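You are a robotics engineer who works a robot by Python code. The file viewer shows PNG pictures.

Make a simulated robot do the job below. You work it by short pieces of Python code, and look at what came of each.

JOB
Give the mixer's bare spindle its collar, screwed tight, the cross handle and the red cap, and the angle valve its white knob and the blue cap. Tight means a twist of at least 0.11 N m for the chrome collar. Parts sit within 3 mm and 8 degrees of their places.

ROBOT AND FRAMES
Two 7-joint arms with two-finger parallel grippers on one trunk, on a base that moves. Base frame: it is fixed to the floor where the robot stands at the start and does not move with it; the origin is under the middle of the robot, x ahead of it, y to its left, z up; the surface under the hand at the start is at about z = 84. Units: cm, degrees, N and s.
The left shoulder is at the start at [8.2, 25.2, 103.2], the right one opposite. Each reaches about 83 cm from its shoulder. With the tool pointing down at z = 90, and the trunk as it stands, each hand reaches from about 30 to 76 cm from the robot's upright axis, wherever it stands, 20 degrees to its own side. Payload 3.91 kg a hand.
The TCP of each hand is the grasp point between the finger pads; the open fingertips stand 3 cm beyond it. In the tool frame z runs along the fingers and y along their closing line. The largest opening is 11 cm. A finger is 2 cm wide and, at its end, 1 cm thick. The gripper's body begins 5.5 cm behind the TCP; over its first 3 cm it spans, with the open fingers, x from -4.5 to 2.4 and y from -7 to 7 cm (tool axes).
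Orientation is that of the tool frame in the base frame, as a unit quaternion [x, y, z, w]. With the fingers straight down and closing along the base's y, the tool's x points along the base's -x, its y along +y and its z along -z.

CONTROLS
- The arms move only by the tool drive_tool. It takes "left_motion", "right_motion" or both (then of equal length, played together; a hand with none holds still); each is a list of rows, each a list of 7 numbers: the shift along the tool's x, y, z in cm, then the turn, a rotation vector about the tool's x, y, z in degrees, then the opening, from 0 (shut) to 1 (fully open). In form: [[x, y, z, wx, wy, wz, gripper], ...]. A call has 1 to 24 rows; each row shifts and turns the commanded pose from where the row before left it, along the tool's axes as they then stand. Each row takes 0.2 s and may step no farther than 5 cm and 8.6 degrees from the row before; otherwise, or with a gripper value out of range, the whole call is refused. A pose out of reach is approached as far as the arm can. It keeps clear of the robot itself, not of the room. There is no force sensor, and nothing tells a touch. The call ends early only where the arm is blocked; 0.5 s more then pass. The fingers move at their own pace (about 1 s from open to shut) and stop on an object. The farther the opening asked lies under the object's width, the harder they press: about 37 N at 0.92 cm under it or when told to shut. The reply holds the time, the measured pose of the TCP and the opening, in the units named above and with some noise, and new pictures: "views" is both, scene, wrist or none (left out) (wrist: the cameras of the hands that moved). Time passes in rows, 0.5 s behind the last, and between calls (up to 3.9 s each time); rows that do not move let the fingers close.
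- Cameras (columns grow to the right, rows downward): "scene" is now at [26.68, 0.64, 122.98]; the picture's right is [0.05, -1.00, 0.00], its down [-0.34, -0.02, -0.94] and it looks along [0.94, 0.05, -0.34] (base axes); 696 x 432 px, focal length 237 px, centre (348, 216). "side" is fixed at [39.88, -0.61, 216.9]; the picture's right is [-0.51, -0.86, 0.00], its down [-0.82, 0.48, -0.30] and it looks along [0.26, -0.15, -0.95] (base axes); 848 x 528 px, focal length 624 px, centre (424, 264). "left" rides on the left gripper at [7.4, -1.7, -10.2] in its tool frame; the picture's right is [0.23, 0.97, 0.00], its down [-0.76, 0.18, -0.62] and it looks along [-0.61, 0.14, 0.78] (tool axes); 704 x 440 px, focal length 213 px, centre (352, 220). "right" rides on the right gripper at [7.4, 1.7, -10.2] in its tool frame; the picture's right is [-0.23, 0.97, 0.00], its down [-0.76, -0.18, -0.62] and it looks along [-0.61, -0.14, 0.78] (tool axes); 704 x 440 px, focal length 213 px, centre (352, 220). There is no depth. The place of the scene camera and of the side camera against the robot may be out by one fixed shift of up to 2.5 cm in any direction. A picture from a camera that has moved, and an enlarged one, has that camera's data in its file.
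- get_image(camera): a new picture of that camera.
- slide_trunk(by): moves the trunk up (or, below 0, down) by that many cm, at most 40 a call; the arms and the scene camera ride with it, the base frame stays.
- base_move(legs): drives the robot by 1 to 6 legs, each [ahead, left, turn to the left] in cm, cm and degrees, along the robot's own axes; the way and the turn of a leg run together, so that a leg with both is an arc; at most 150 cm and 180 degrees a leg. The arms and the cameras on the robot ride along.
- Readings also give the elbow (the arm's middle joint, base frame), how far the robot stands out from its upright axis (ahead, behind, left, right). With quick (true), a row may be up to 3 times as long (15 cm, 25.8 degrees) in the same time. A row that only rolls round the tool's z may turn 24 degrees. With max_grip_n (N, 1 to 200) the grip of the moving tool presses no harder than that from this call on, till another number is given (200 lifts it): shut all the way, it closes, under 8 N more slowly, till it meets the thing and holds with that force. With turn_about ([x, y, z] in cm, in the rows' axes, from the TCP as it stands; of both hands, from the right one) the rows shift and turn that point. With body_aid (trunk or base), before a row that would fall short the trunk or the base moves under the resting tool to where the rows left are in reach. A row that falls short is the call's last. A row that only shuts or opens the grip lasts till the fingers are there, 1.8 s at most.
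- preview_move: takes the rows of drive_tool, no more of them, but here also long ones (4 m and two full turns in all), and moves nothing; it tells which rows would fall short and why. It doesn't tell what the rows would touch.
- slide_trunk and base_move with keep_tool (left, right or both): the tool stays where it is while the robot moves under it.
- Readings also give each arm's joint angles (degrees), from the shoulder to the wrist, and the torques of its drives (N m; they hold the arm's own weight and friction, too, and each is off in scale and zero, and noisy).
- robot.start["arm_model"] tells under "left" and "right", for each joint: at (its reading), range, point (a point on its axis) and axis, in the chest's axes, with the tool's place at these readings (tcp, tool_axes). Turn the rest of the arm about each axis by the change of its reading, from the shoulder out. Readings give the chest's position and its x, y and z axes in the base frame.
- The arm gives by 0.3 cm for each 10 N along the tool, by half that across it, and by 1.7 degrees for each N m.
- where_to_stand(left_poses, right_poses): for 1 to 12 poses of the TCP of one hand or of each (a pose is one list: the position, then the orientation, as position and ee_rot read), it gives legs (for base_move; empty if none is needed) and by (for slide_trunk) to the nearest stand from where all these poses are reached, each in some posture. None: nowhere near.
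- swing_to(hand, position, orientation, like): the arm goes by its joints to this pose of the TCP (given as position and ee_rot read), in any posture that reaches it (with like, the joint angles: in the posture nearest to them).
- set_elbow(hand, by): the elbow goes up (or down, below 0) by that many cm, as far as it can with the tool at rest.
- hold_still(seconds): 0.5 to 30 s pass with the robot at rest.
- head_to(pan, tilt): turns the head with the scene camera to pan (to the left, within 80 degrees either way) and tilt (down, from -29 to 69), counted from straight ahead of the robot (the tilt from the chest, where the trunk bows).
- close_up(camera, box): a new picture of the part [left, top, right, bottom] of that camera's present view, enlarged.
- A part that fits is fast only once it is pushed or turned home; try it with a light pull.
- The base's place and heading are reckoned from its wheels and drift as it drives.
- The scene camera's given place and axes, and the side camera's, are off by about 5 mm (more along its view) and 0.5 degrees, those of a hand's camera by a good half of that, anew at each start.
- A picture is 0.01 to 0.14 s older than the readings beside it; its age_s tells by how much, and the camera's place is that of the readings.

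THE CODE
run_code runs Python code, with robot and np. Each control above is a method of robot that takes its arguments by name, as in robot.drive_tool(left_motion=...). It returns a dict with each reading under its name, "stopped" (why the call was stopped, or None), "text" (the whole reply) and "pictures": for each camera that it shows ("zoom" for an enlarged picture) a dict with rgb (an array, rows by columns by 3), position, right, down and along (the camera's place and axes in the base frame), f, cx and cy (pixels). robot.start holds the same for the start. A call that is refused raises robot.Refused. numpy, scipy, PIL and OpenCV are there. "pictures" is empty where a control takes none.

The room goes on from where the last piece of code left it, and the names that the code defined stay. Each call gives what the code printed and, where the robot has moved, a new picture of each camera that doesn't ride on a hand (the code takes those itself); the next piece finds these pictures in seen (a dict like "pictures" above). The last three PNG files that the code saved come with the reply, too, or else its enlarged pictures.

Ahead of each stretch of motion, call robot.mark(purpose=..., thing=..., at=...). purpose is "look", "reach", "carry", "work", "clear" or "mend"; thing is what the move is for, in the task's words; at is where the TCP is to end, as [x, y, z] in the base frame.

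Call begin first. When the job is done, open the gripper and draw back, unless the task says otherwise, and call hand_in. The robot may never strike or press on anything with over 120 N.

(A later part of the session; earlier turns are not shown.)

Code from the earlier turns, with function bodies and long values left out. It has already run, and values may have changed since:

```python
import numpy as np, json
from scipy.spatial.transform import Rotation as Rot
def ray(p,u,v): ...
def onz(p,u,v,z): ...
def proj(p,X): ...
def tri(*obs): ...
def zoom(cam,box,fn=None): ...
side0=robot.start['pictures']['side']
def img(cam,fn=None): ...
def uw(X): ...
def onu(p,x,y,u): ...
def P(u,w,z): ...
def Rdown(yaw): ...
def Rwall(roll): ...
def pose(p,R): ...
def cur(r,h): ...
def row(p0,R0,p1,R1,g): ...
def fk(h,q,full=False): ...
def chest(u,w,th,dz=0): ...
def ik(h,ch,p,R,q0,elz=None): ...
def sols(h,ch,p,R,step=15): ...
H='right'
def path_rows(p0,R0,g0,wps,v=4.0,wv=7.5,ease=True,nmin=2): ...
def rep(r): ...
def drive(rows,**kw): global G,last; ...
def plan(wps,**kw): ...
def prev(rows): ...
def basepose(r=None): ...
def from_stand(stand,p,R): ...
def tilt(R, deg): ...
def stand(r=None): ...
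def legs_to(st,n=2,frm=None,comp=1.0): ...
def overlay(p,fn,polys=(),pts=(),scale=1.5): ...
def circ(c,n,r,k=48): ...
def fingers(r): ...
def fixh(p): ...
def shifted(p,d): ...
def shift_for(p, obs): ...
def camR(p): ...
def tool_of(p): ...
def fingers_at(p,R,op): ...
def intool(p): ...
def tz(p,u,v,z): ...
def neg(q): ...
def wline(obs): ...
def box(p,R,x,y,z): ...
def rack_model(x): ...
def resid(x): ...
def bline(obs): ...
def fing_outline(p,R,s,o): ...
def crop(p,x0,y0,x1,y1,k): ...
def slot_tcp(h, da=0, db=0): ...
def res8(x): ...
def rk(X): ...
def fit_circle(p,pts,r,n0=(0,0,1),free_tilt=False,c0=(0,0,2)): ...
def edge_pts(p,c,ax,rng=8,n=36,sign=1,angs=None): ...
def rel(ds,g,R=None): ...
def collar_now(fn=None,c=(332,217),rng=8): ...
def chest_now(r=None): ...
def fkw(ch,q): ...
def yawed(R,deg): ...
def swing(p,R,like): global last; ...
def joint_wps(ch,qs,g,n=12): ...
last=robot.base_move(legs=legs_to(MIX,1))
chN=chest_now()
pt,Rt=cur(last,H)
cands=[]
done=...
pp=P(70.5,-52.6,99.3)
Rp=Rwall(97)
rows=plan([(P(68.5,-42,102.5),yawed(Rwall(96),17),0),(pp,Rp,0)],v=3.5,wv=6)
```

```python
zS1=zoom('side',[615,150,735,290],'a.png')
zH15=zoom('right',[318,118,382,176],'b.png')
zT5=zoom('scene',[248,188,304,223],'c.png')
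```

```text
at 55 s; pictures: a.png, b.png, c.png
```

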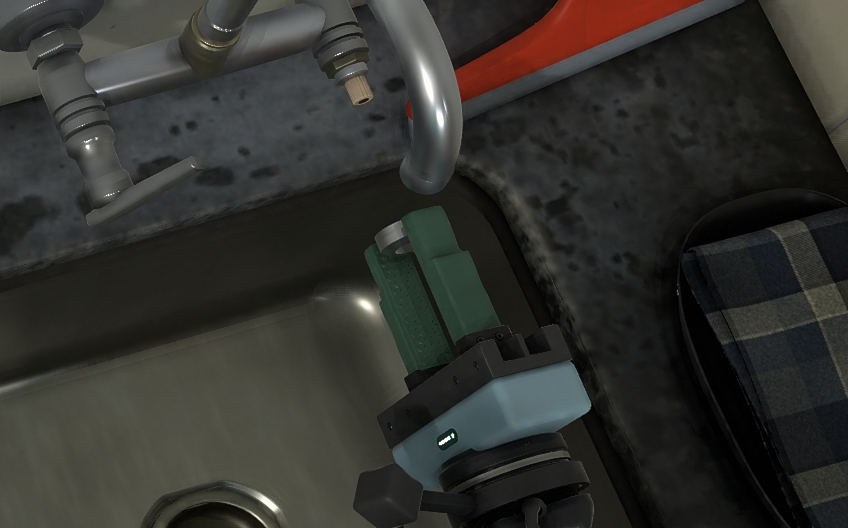

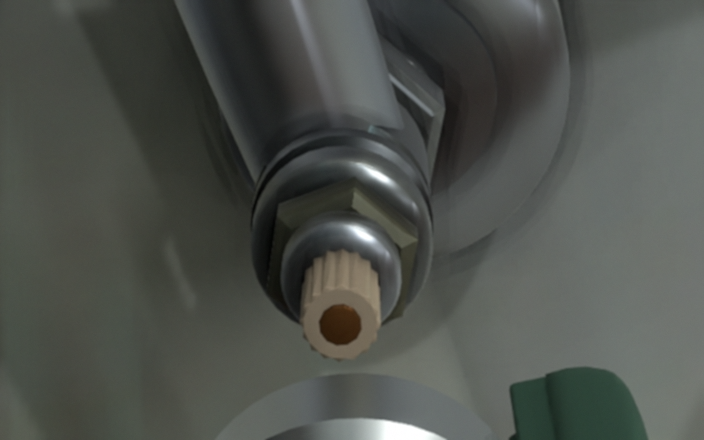

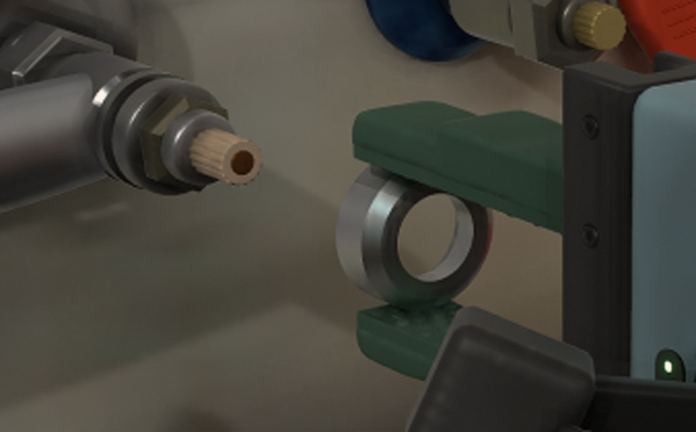

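```python
def toolframe(p,t,R):
    q=dict(p); q['position']=R.T@(np.array(p['position'])-t)
    for k in ('right','down','along'): q[k]=R.T@np.array(p[k])
    return q
def pose_now(ph):
    t1,R1=tool_of(ph); t2,R2=cur(last,H)
    return (t1+t2)/2, Rot.from_matrix(np.array([R1,R2])).mean().as_matrix()
t,R=pose_now(zH15); print(uw(t),uw(R[:,2]).round(4).tolist())
cT=np.array([-0.08,0.03,1.81]); o=last['right_opening']/2
sc=toolframe(zT5,t,R); d1=shift_for(sc,[(cT,(435,238))]); sc=shifted(sc,d1); print('scene shift',uw(R@d1))
sd=toolframe(zS1,t,R); d2=shift_for(sd,[(np.array([1,-o,3]),(368,246)),(np.array([1,o,3]),(401,219))]); sd=shifted(sd,d2); print('side shift',uw(R@d2))
hd=intool(zH15)
print(tri((hd,340,324),(sd,363,101))); print(tri((hd,340,324),(sc,242,162))); print(tri((sd,363,101),(sc,242,162)))
Xt,e=tri((hd,340,324),(sd,363,101),(sc,242,162)); print(Xt,e,uw(t+R@Xt))
ax=np.array([0,0,1.])
polys=[circ(Xt,ax,0.6),circ(Xt+1.3*ax,ax,0.6),circ(Xt+1.7*ax,ax,0.92),circ(Xt+2.8*ax,ax,1.5),[Xt,Xt+ax*11]]
F=fingers_at(np.zeros(3),np.eye(3),2*o)+[circ(cT,ax,0.91),circ(cT+1.22*ax,ax,1.62)]
overlay(hd,'a.png',polys); overlay(sd,'b.png',polys+F); overlay(sc,'c.png',polys+F)
```

```text
[ 70.42 -52.51  99.37] [1.0, -0.006, 0.0007]
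scene shift [-0.12 -0.66  0.68]
side shift [ 1.38 -0.11  0.45]
(array([-1.35, -0.52, 10.87]), [0.04, 0.04])
(array([-1.41, -0.64, 11.28]), [0.09, 0.09])
(array([-1.24, -0.52, 10.89]), [0.14, 0.14])
[-1.28 -0.54 10.91] [0.04, 0.12, 0.16] [ 81.32 -53.78  98.68]
at 55 s; pictures: a.png, b.png, c.png
```

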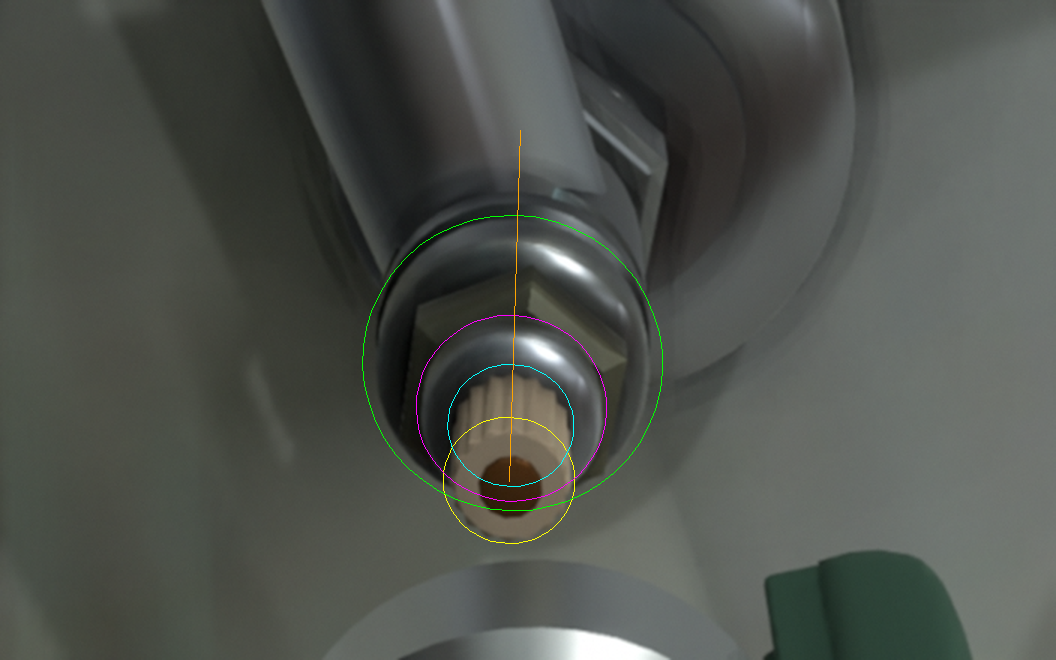

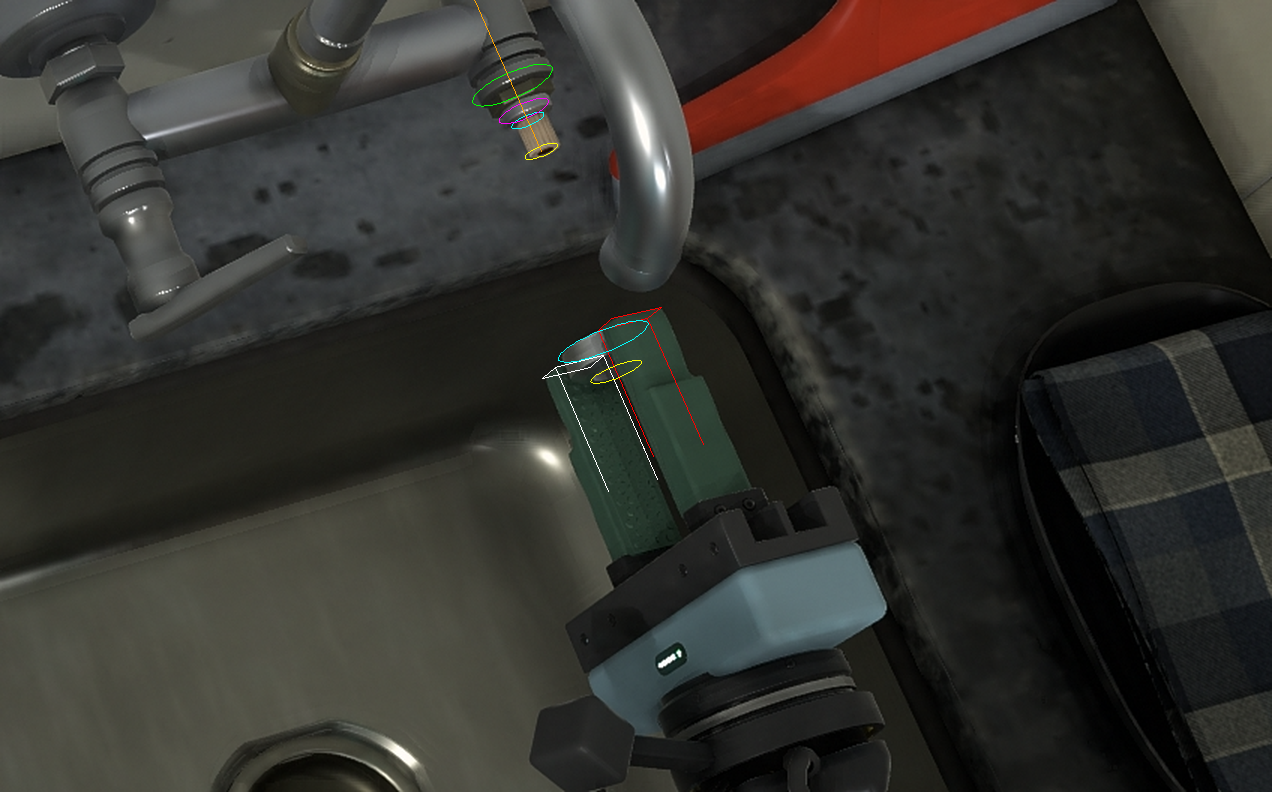

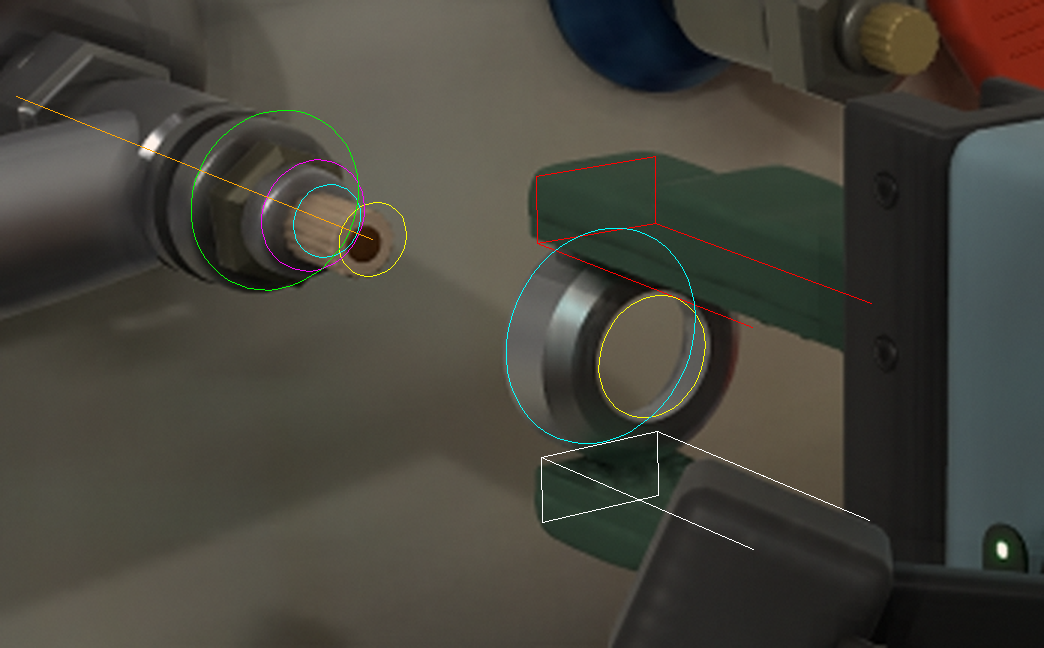

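```python
def lin(d,g,n=None,rot=(0,0,0)):
    d=np.array(d,float); n=n or max(2,int(np.ceil(np.linalg.norm(d)/1.6))+1)
    w=np.sin(np.pi*(np.arange(n)+0.5)/n)**0.8; w/=w.sum()
    return [[float(v) for v in d*k]+[float(v*k) for v in rot]+[g] for k in w]
robot.mark(purpose='carry',thing='chrome collar',at=(t+R@(Xt+[0,0,-0.5])).tolist())
rows=[[-0.25,-0.1,0.6,0,0,0,0],[-0.45,-0.2,1.3,0,0,0,0],[-0.4,-0.18,1.7,0,0,0,0],[-0.15,-0.08,1.7,0,0,0,0],[0,0,1.3,0,0,0,0],[0,0,0.7,0,0,0,0]]
drive(rows)
def views(Xw,hb=(300,140,400,230)):
    zh=zoom('right',hb); t,R=pose_now(zh)
    s=seen_side; c=proj(shifted(side0,P(1.38,-0.11,0.45)),Xw); zs=zoom('side',[c[0]-32,c[1]-17,c[0]+32,c[1]+23])
    sc0=img('scene'); c=proj(shifted(sc0,P(-0.12,-0.66,0.68)),Xw); zc_=zoom('scene',[c[0]-24,c[1]-15,c[0]+24,c[1]+15])
    return intool(zh),toolframe(shifted(zs,P(1.38,-0.11,0.45)),t,R),toolframe(shifted(zc_,P(-0.12,-0.66,0.68)),t,R),t,R
seen_side=None
SPW=t+R@Xt
hd,sd,sc,t,R=views(SPW)
Xe=np.array([-0.05,0.02,3.62])
def spindle(X): return [circ(X,ax,0.55),circ(X+1.3*ax,ax,0.55),circ(X+1.8*ax,ax,0.87),circ(X+2.85*ax,ax,1.42),[X,X+ax*8]]
F=fingers_at(np.zeros(3),np.eye(3),2*o)+[circ(cT,ax,0.91),circ(cT+1.22*ax,ax,1.62)]
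overlay(hd,'a.png',spindle(Xe)); overlay(sd,'b.png',spindle(Xe)+F); overlay(sc,'c.png',spindle(Xe)+F)
print(R.T@(SPW-t))
```

```text
t 57.2 stop None | uwz [ 77.87 -53.92  98.68] open 3.22 | q [ 134.   68. -112.   83.  -23.  -25. -142.] elbow [ 29.6 -62.2 104.8] | tq [13.73, -2.11, 8.87, -1.39, -0.4, -0.34, 0.03] | base [-3.62, -10.02, -6.5]
   ["right joints allow a turn about the tool's z of: [360.0, -50.0]"]
[0.22 0.04 3.47]
at 57 s; pictures: scene, side, a.png, b.png, c.png
```

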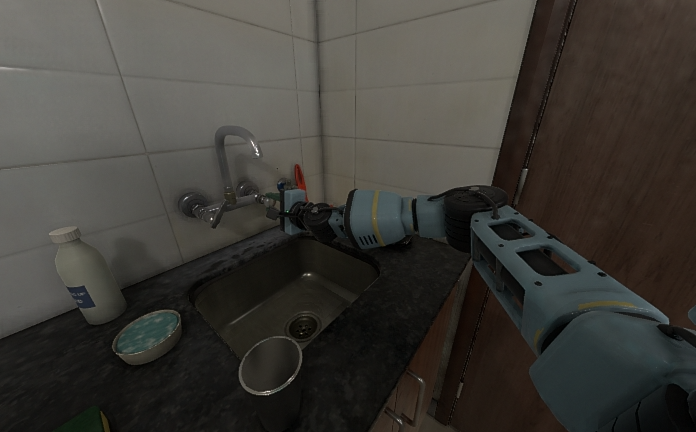

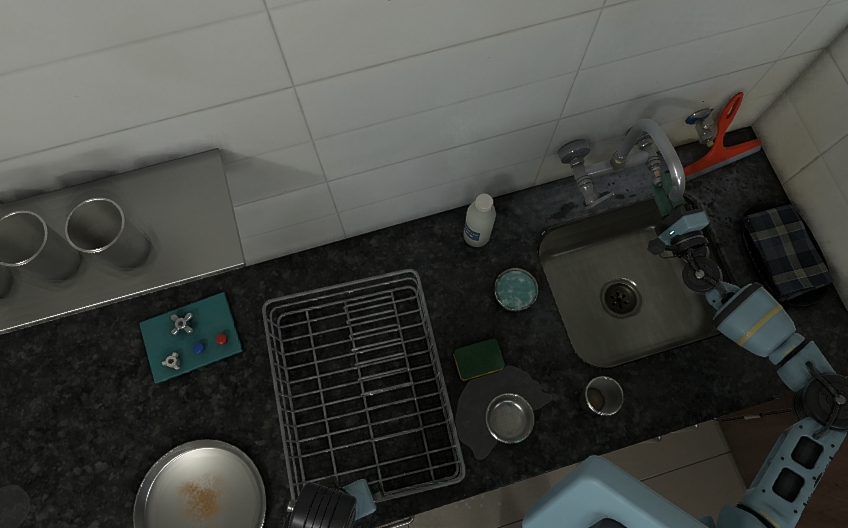

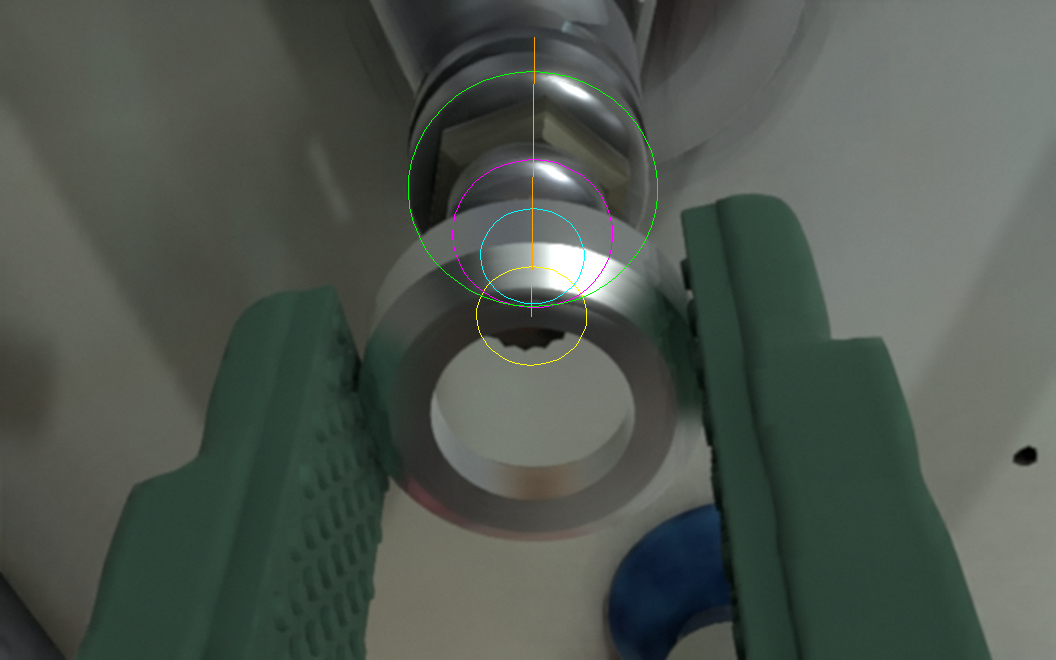

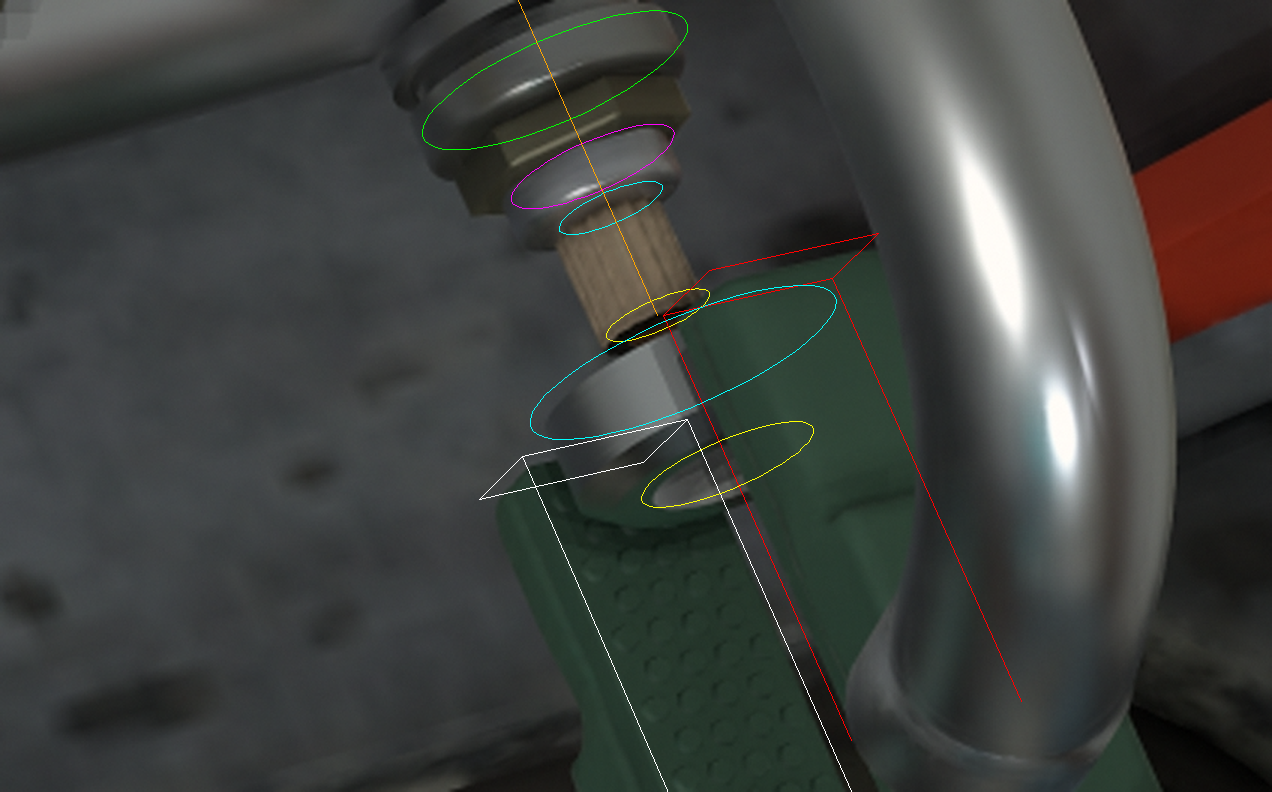

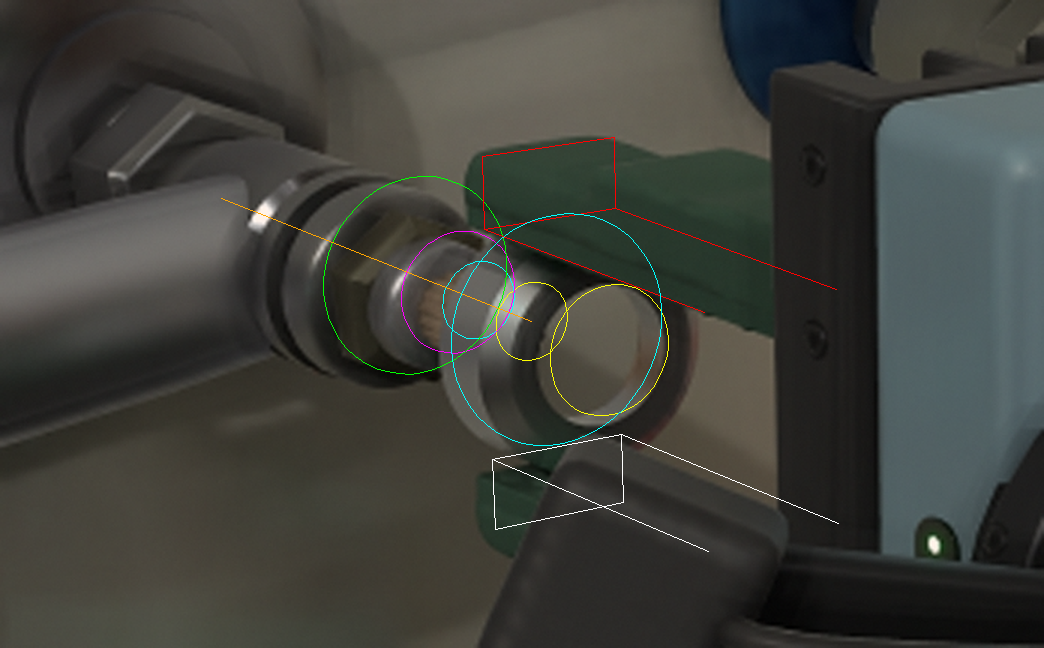

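```python
drive([[0.12,-0.04,0.25,0,0,0,0],[0.05,-0.01,0.5,0,0,0,0],[0,0,0.7,0,0,0,0],[0,0,0.6,0,0,0,0],[0,0,0.3,0,0,0,0]])
hd,sd,sc,t,R=views(SPW)
Xe=np.array([-0.05,0.02,1.25])
overlay(hd,'a.png',spindle(Xe)); overlay(sd,'b.png',spindle(Xe)+F); overlay(sc,'c.png',spindle(Xe)+F)
print(R.T@(SPW-t))
```

```text
t 58.5 stop None | uwz [ 80.13 -53.64  98.56] open 3.22 | q [ 131.   64. -110.   76.  -25.  -23. -140.] elbow [ 31.6 -60.6 104.7] | tq [15.31, -1.66, 8.64, -1.15, -0.35, -0.49, -0.06] | base [-3.62, -10.02, -6.5]
   ["right joints allow a turn about the tool's z of: [360.0, -60.0]"]
[-0.09  0.12  1.25]
at 59 s; pictures: scene, side, a.png, b.png, c.png
```

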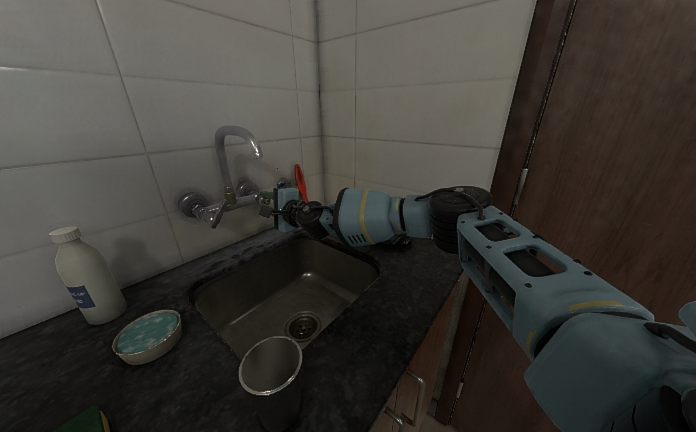

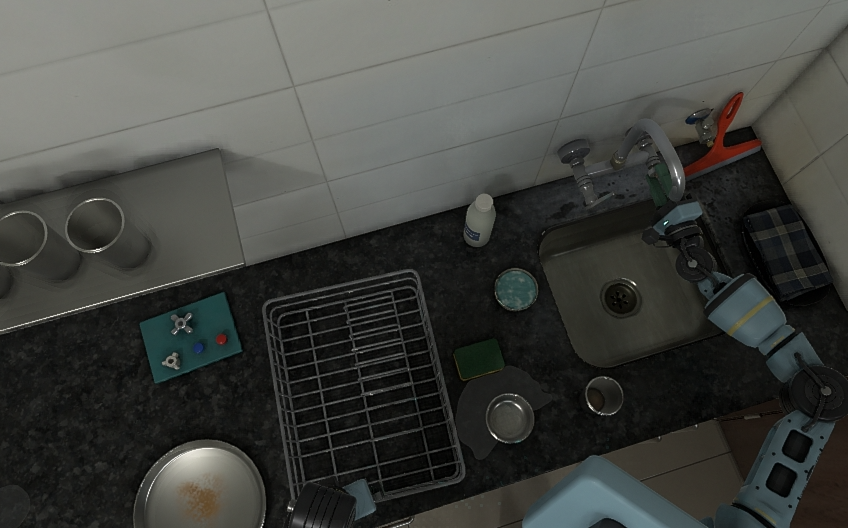

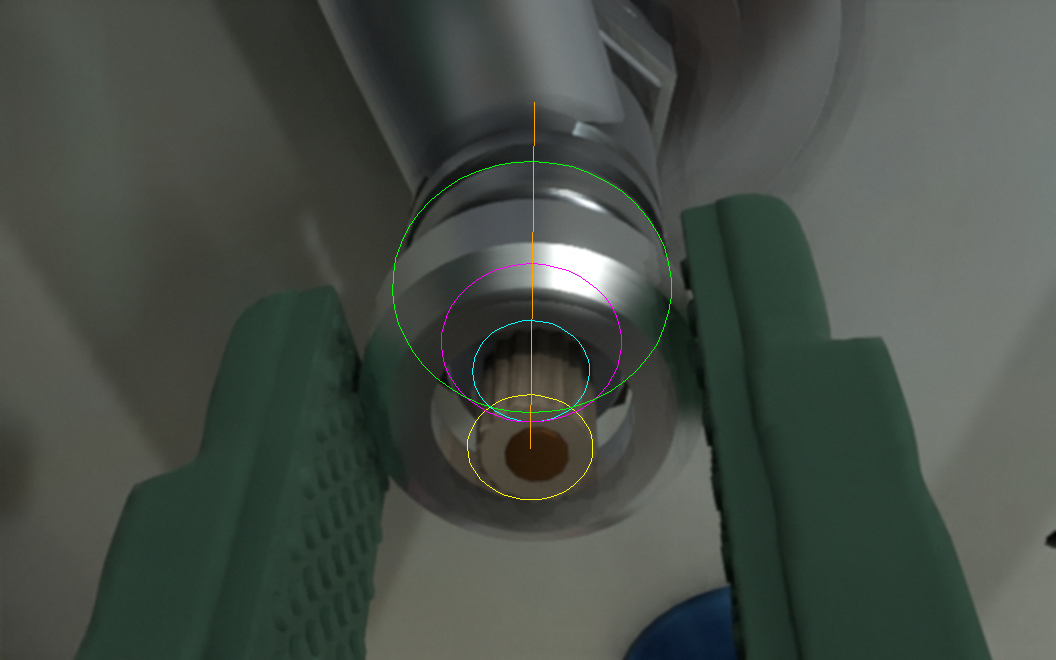

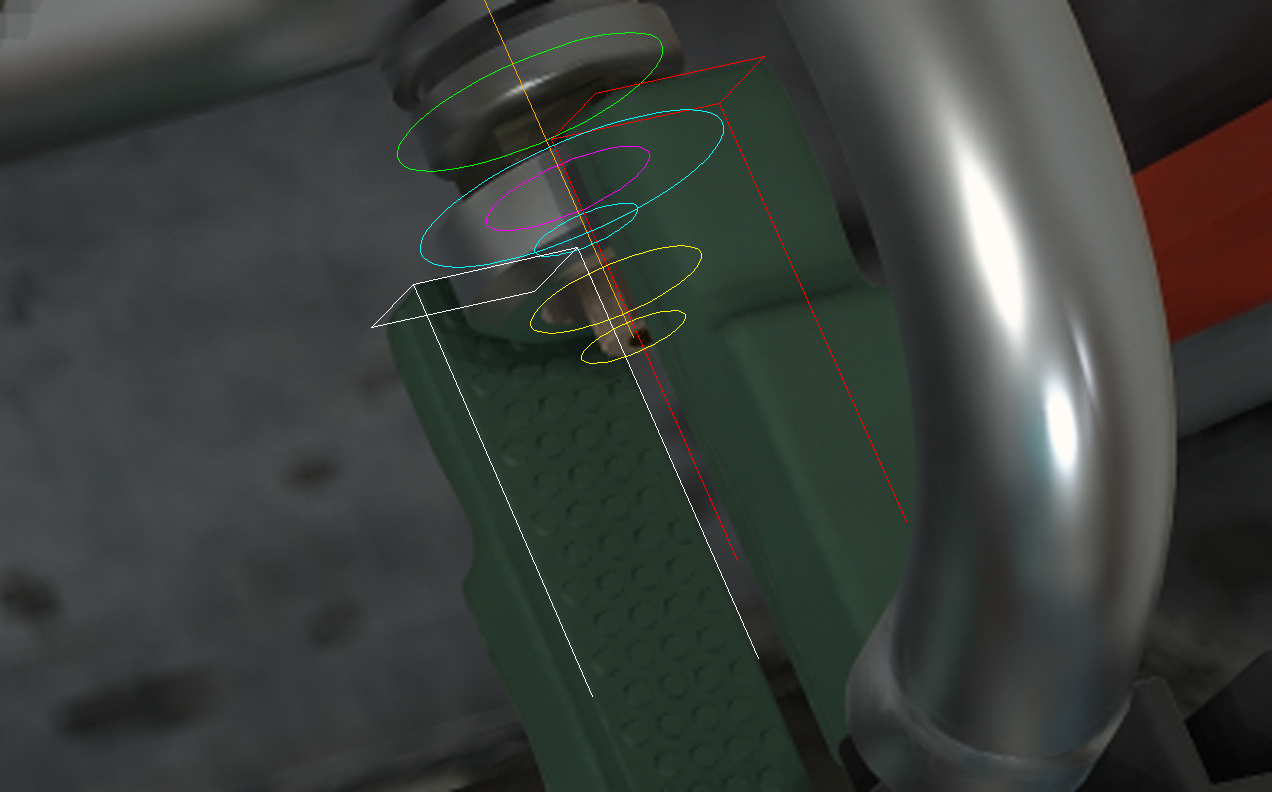

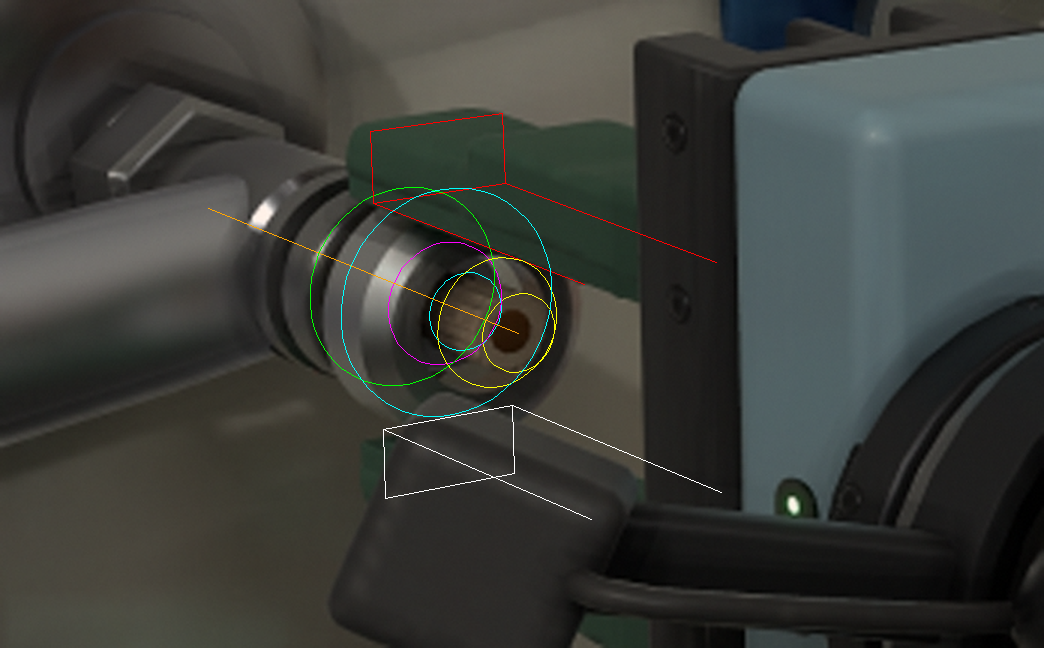

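```python
robot.mark(purpose='work',thing='chrome collar',at=(t+R@np.array([0,0,0.8])).tolist())
drive([[-0.03,0.05,0.3,0,0,0,0],[0,0,0.3,0,0,0,0],[0,0,0.25,0,0,0,0]])
hd,sd,sc,t,R=views(SPW)
Xe=np.array([-0.07,0.02,0.4])
overlay(hd,'a.png',spindle(Xe)[:1]); overlay(sd,'b.png',[]); overlay(sc,'c.png',[])
print(R.T@(SPW-t))
```

```text
t 59.3 stop None | uwz [ 80.48 -53.73  98.59] open 3.22 | q [ 131.   63. -110.   75.  -25.  -22. -139.] elbow [ 32.2 -60.2 104.7] | tq [16.4, -2.8, 8.58, -3.4, -0.11, -0.75, -0.07] | base [-3.64, -10.01, -6.5]
   ["right joints allow a turn about the tool's z of: [360.0, -60.0]"]
[-0.02  0.1   0.85]
at 59 s; pictures: scene, side, a.png, b.png, c.png
```

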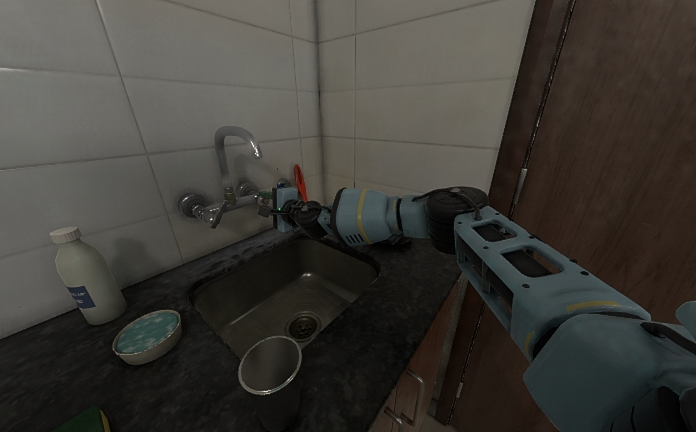

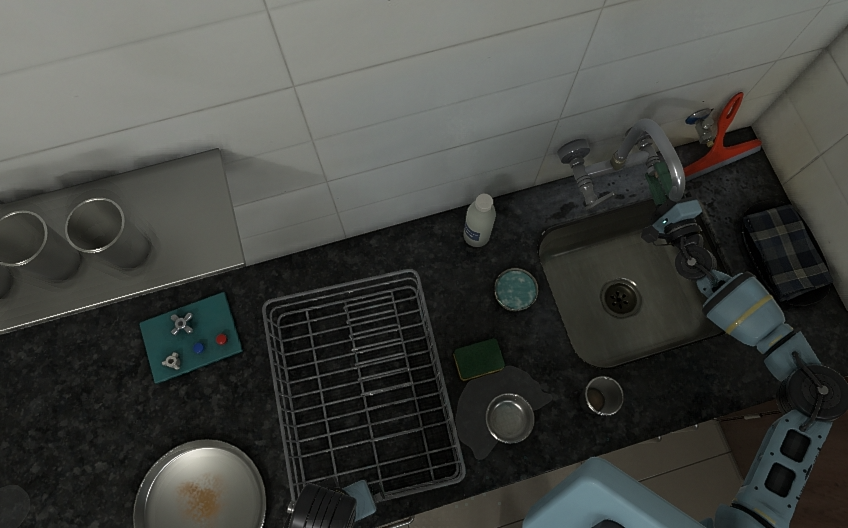

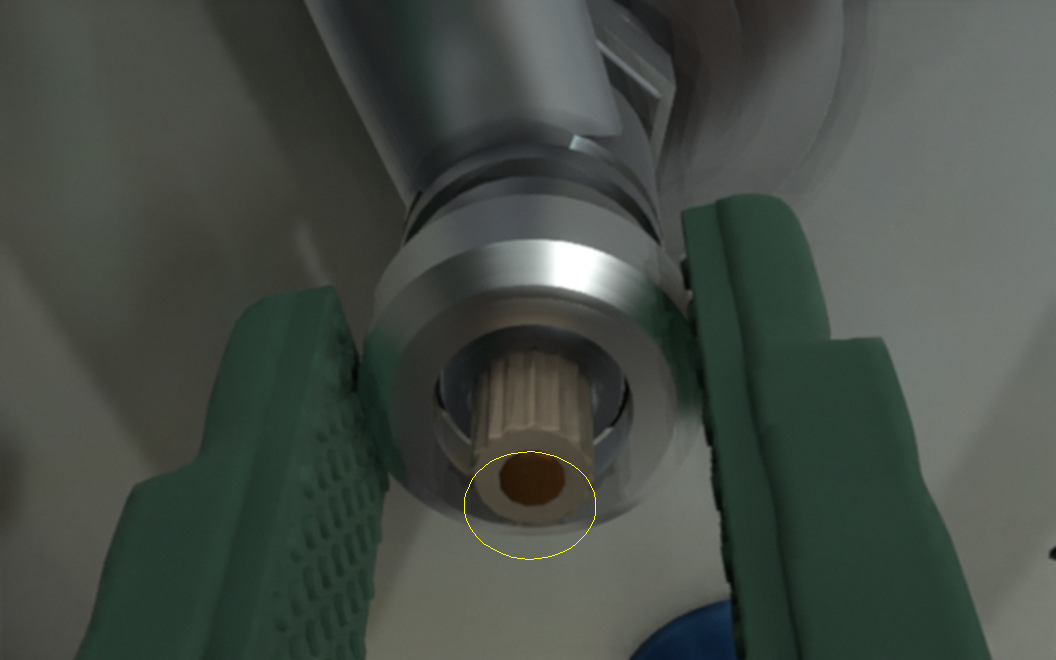

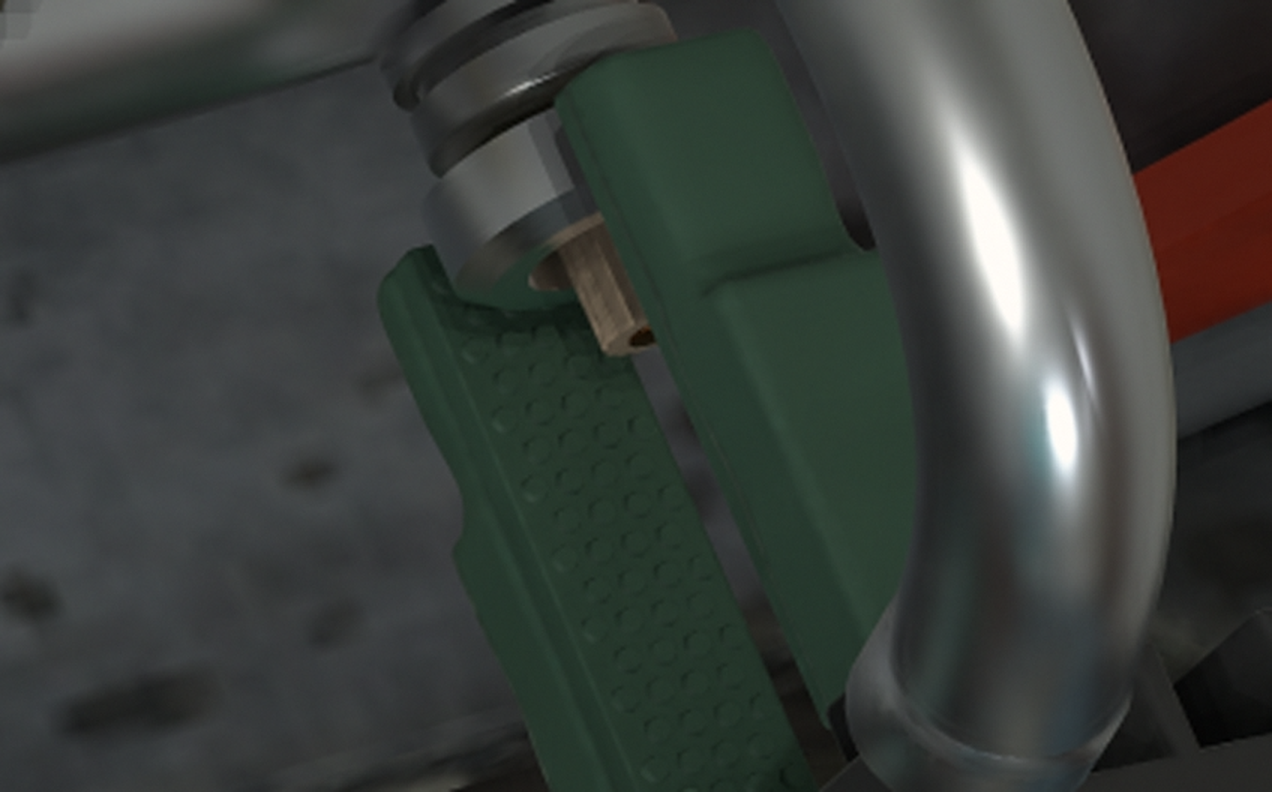

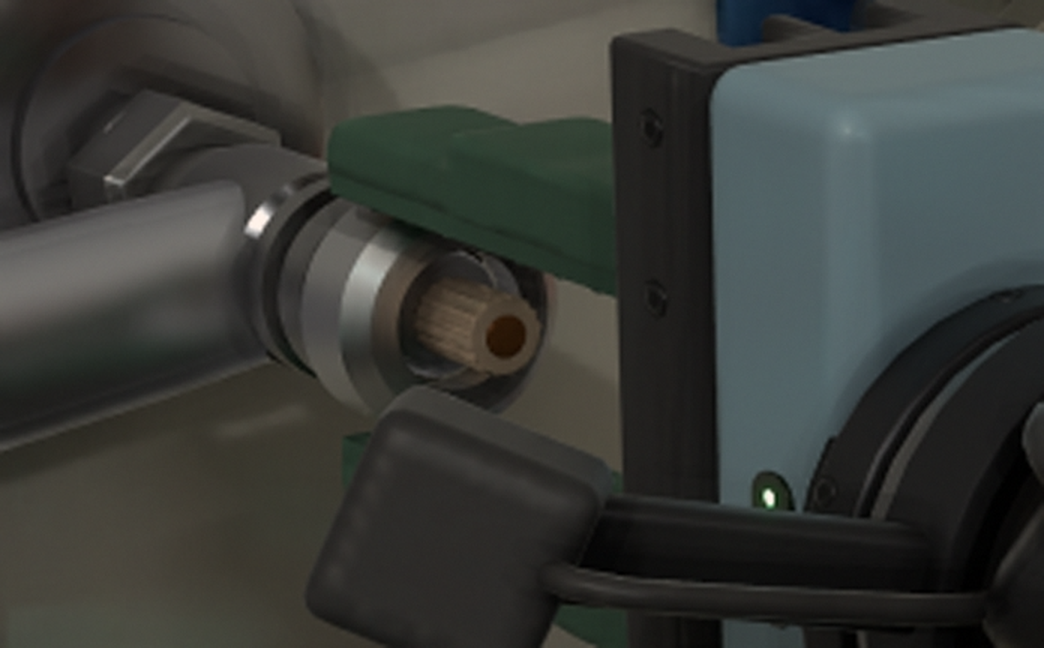

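```python
def roll_rows(total,g,step=18,dz=0):
    n=max(1,int(np.ceil(abs(total)/step))); w=np.ones(n+(1 if n>2 else 0))
    if n>2: w[[0,-1]]=0.5
    w/=w.sum(); return [[0,0,float(dz*k),0,0,float(total*k),g] for k in w]
drive(roll_rows(120,0),max_grip_n=16)
hd,sd,sc,t,R=views(SPW)
overlay(hd,'a.png',[]); overlay(sd,'b.png',[]); overlay(sc,'c.png',[])
print(R.T@(SPW-t))
```

```text
t 61.3 stop None | uwz [ 80.73 -53.93  98.72] open 3.24 | q [102.  62. -66.  74.  -6. -18. -58.] elbow [ 31.7 -60.5  98. ] | tq [13.57, 1.85, 6.62, 1.79, -0.11, 0.91, 0.0] | base [-3.62, -10.03, -6.5]
   ["right joints allow a turn about the tool's z of: [360.0, -180.0]"]
[-0.13 -0.09  0.56]
at 61 s; pictures: scene, side, a.png, b.png, c.png
```

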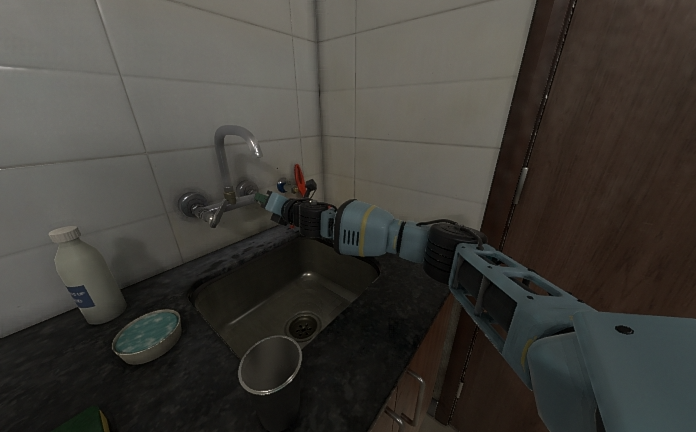

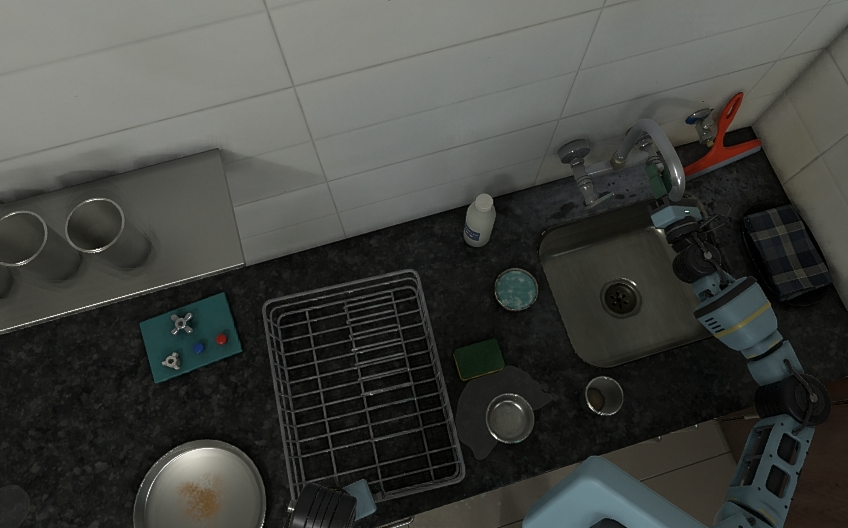

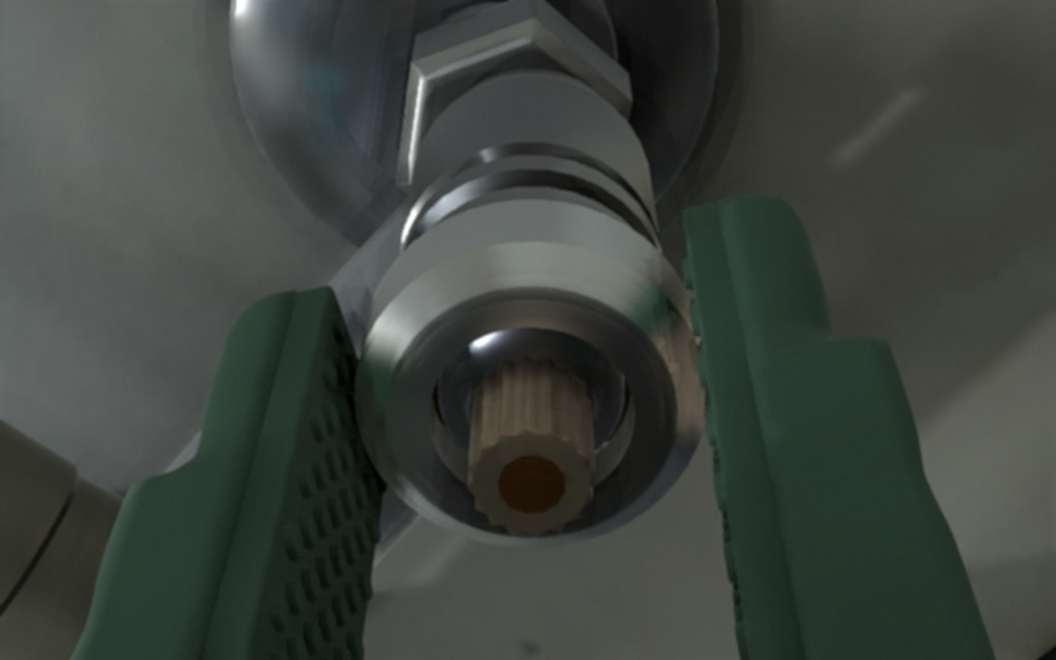

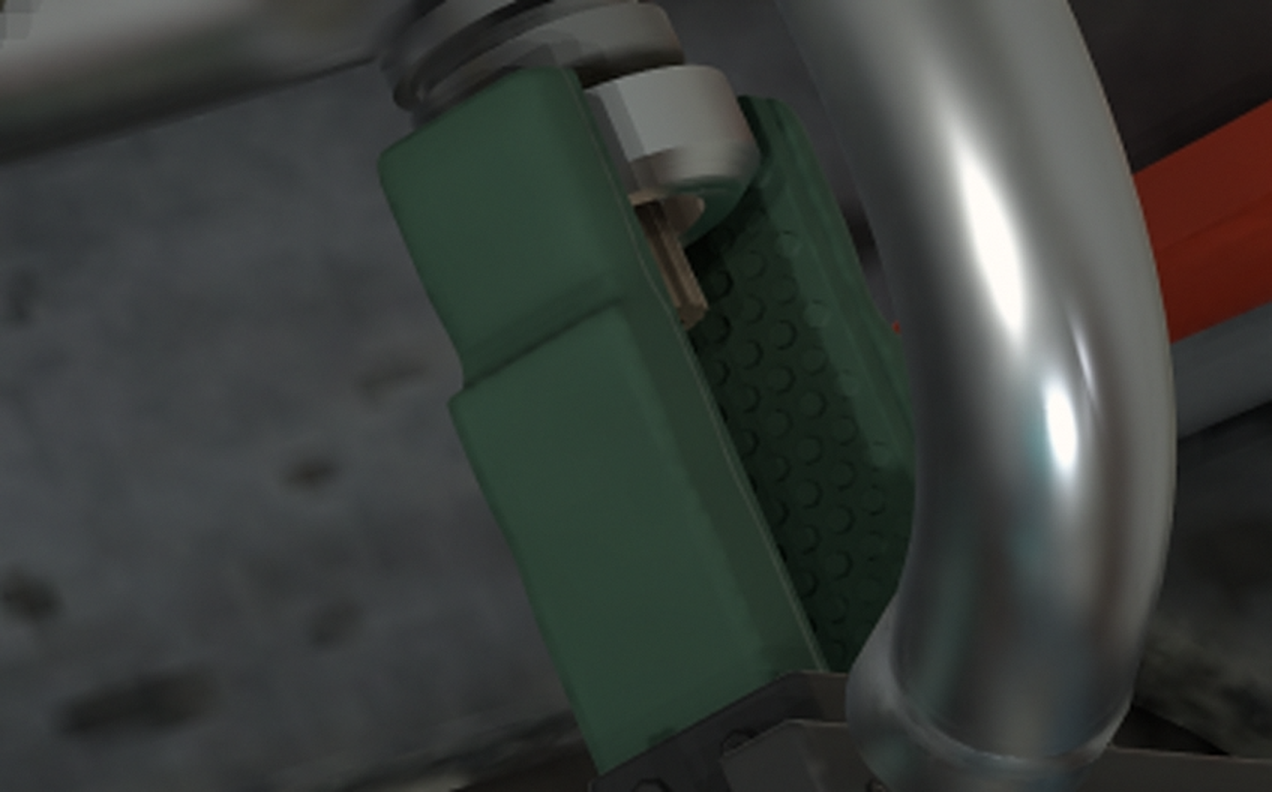

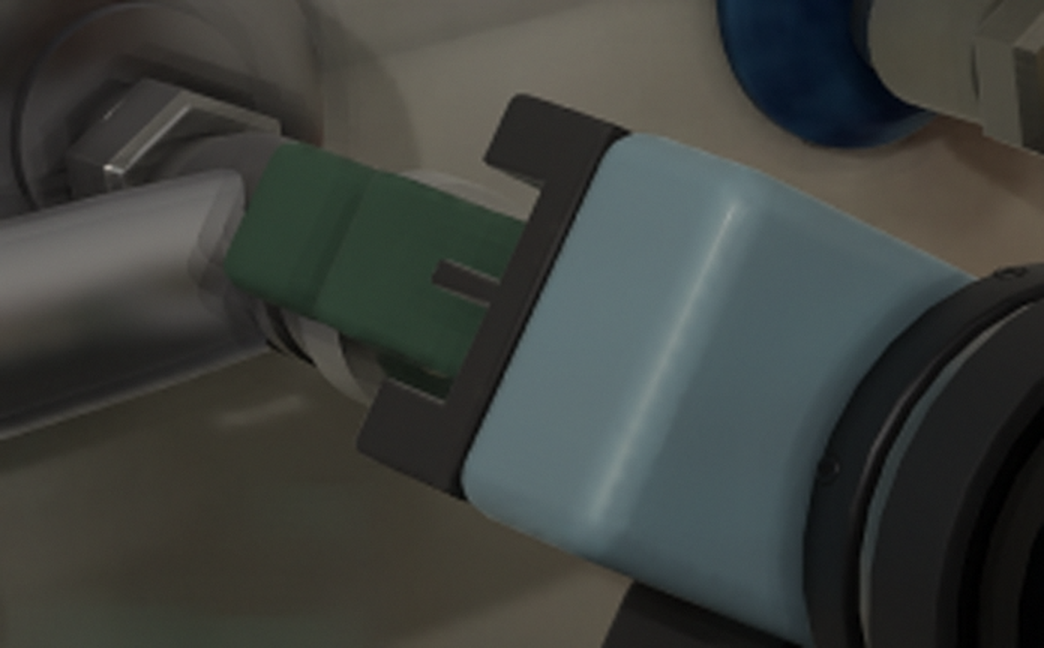

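```python
last=robot.set_elbow(hand='right',by=10); rep(last)
drive(roll_rows(170,0))
hd,sd,sc,t,R=views(SPW)
overlay(hd,'a.png',[]); overlay(sd,'b.png',[]); overlay(sc,'c.png',[])
print(R.T@(SPW-t))
```

```text
t 63.5 stop None | uwz [ 80.74 -53.91  98.71] open 3.24 | q [ 144.   59. -132.   74.  -31.  -26.   -1.] elbow [ 32.8 -59.3 107.9] | tq [14.22, -8.35, 7.37, -1.7, -0.34, 0.15, -0.04] | base [-3.62, -10.03, -6.5]
t 66.0 stop None | uwz [ 80.9  -53.78  98.63] open 3.24 | q [102.  62. -65.  74.  -3. -18. 108.] elbow [ 31.5 -59.9  97.4] | tq [16.63, 2.68, 8.82, 2.17, -0.27, 0.89, -0.01] | base [-3.62, -10.02, -6.5]
   ["right joints allow a turn about the tool's z of: [280.0, -350.0]"]
[-0.07  0.08  0.45]
at 66 s; pictures: scene, side, a.png, b.png, c.png
```

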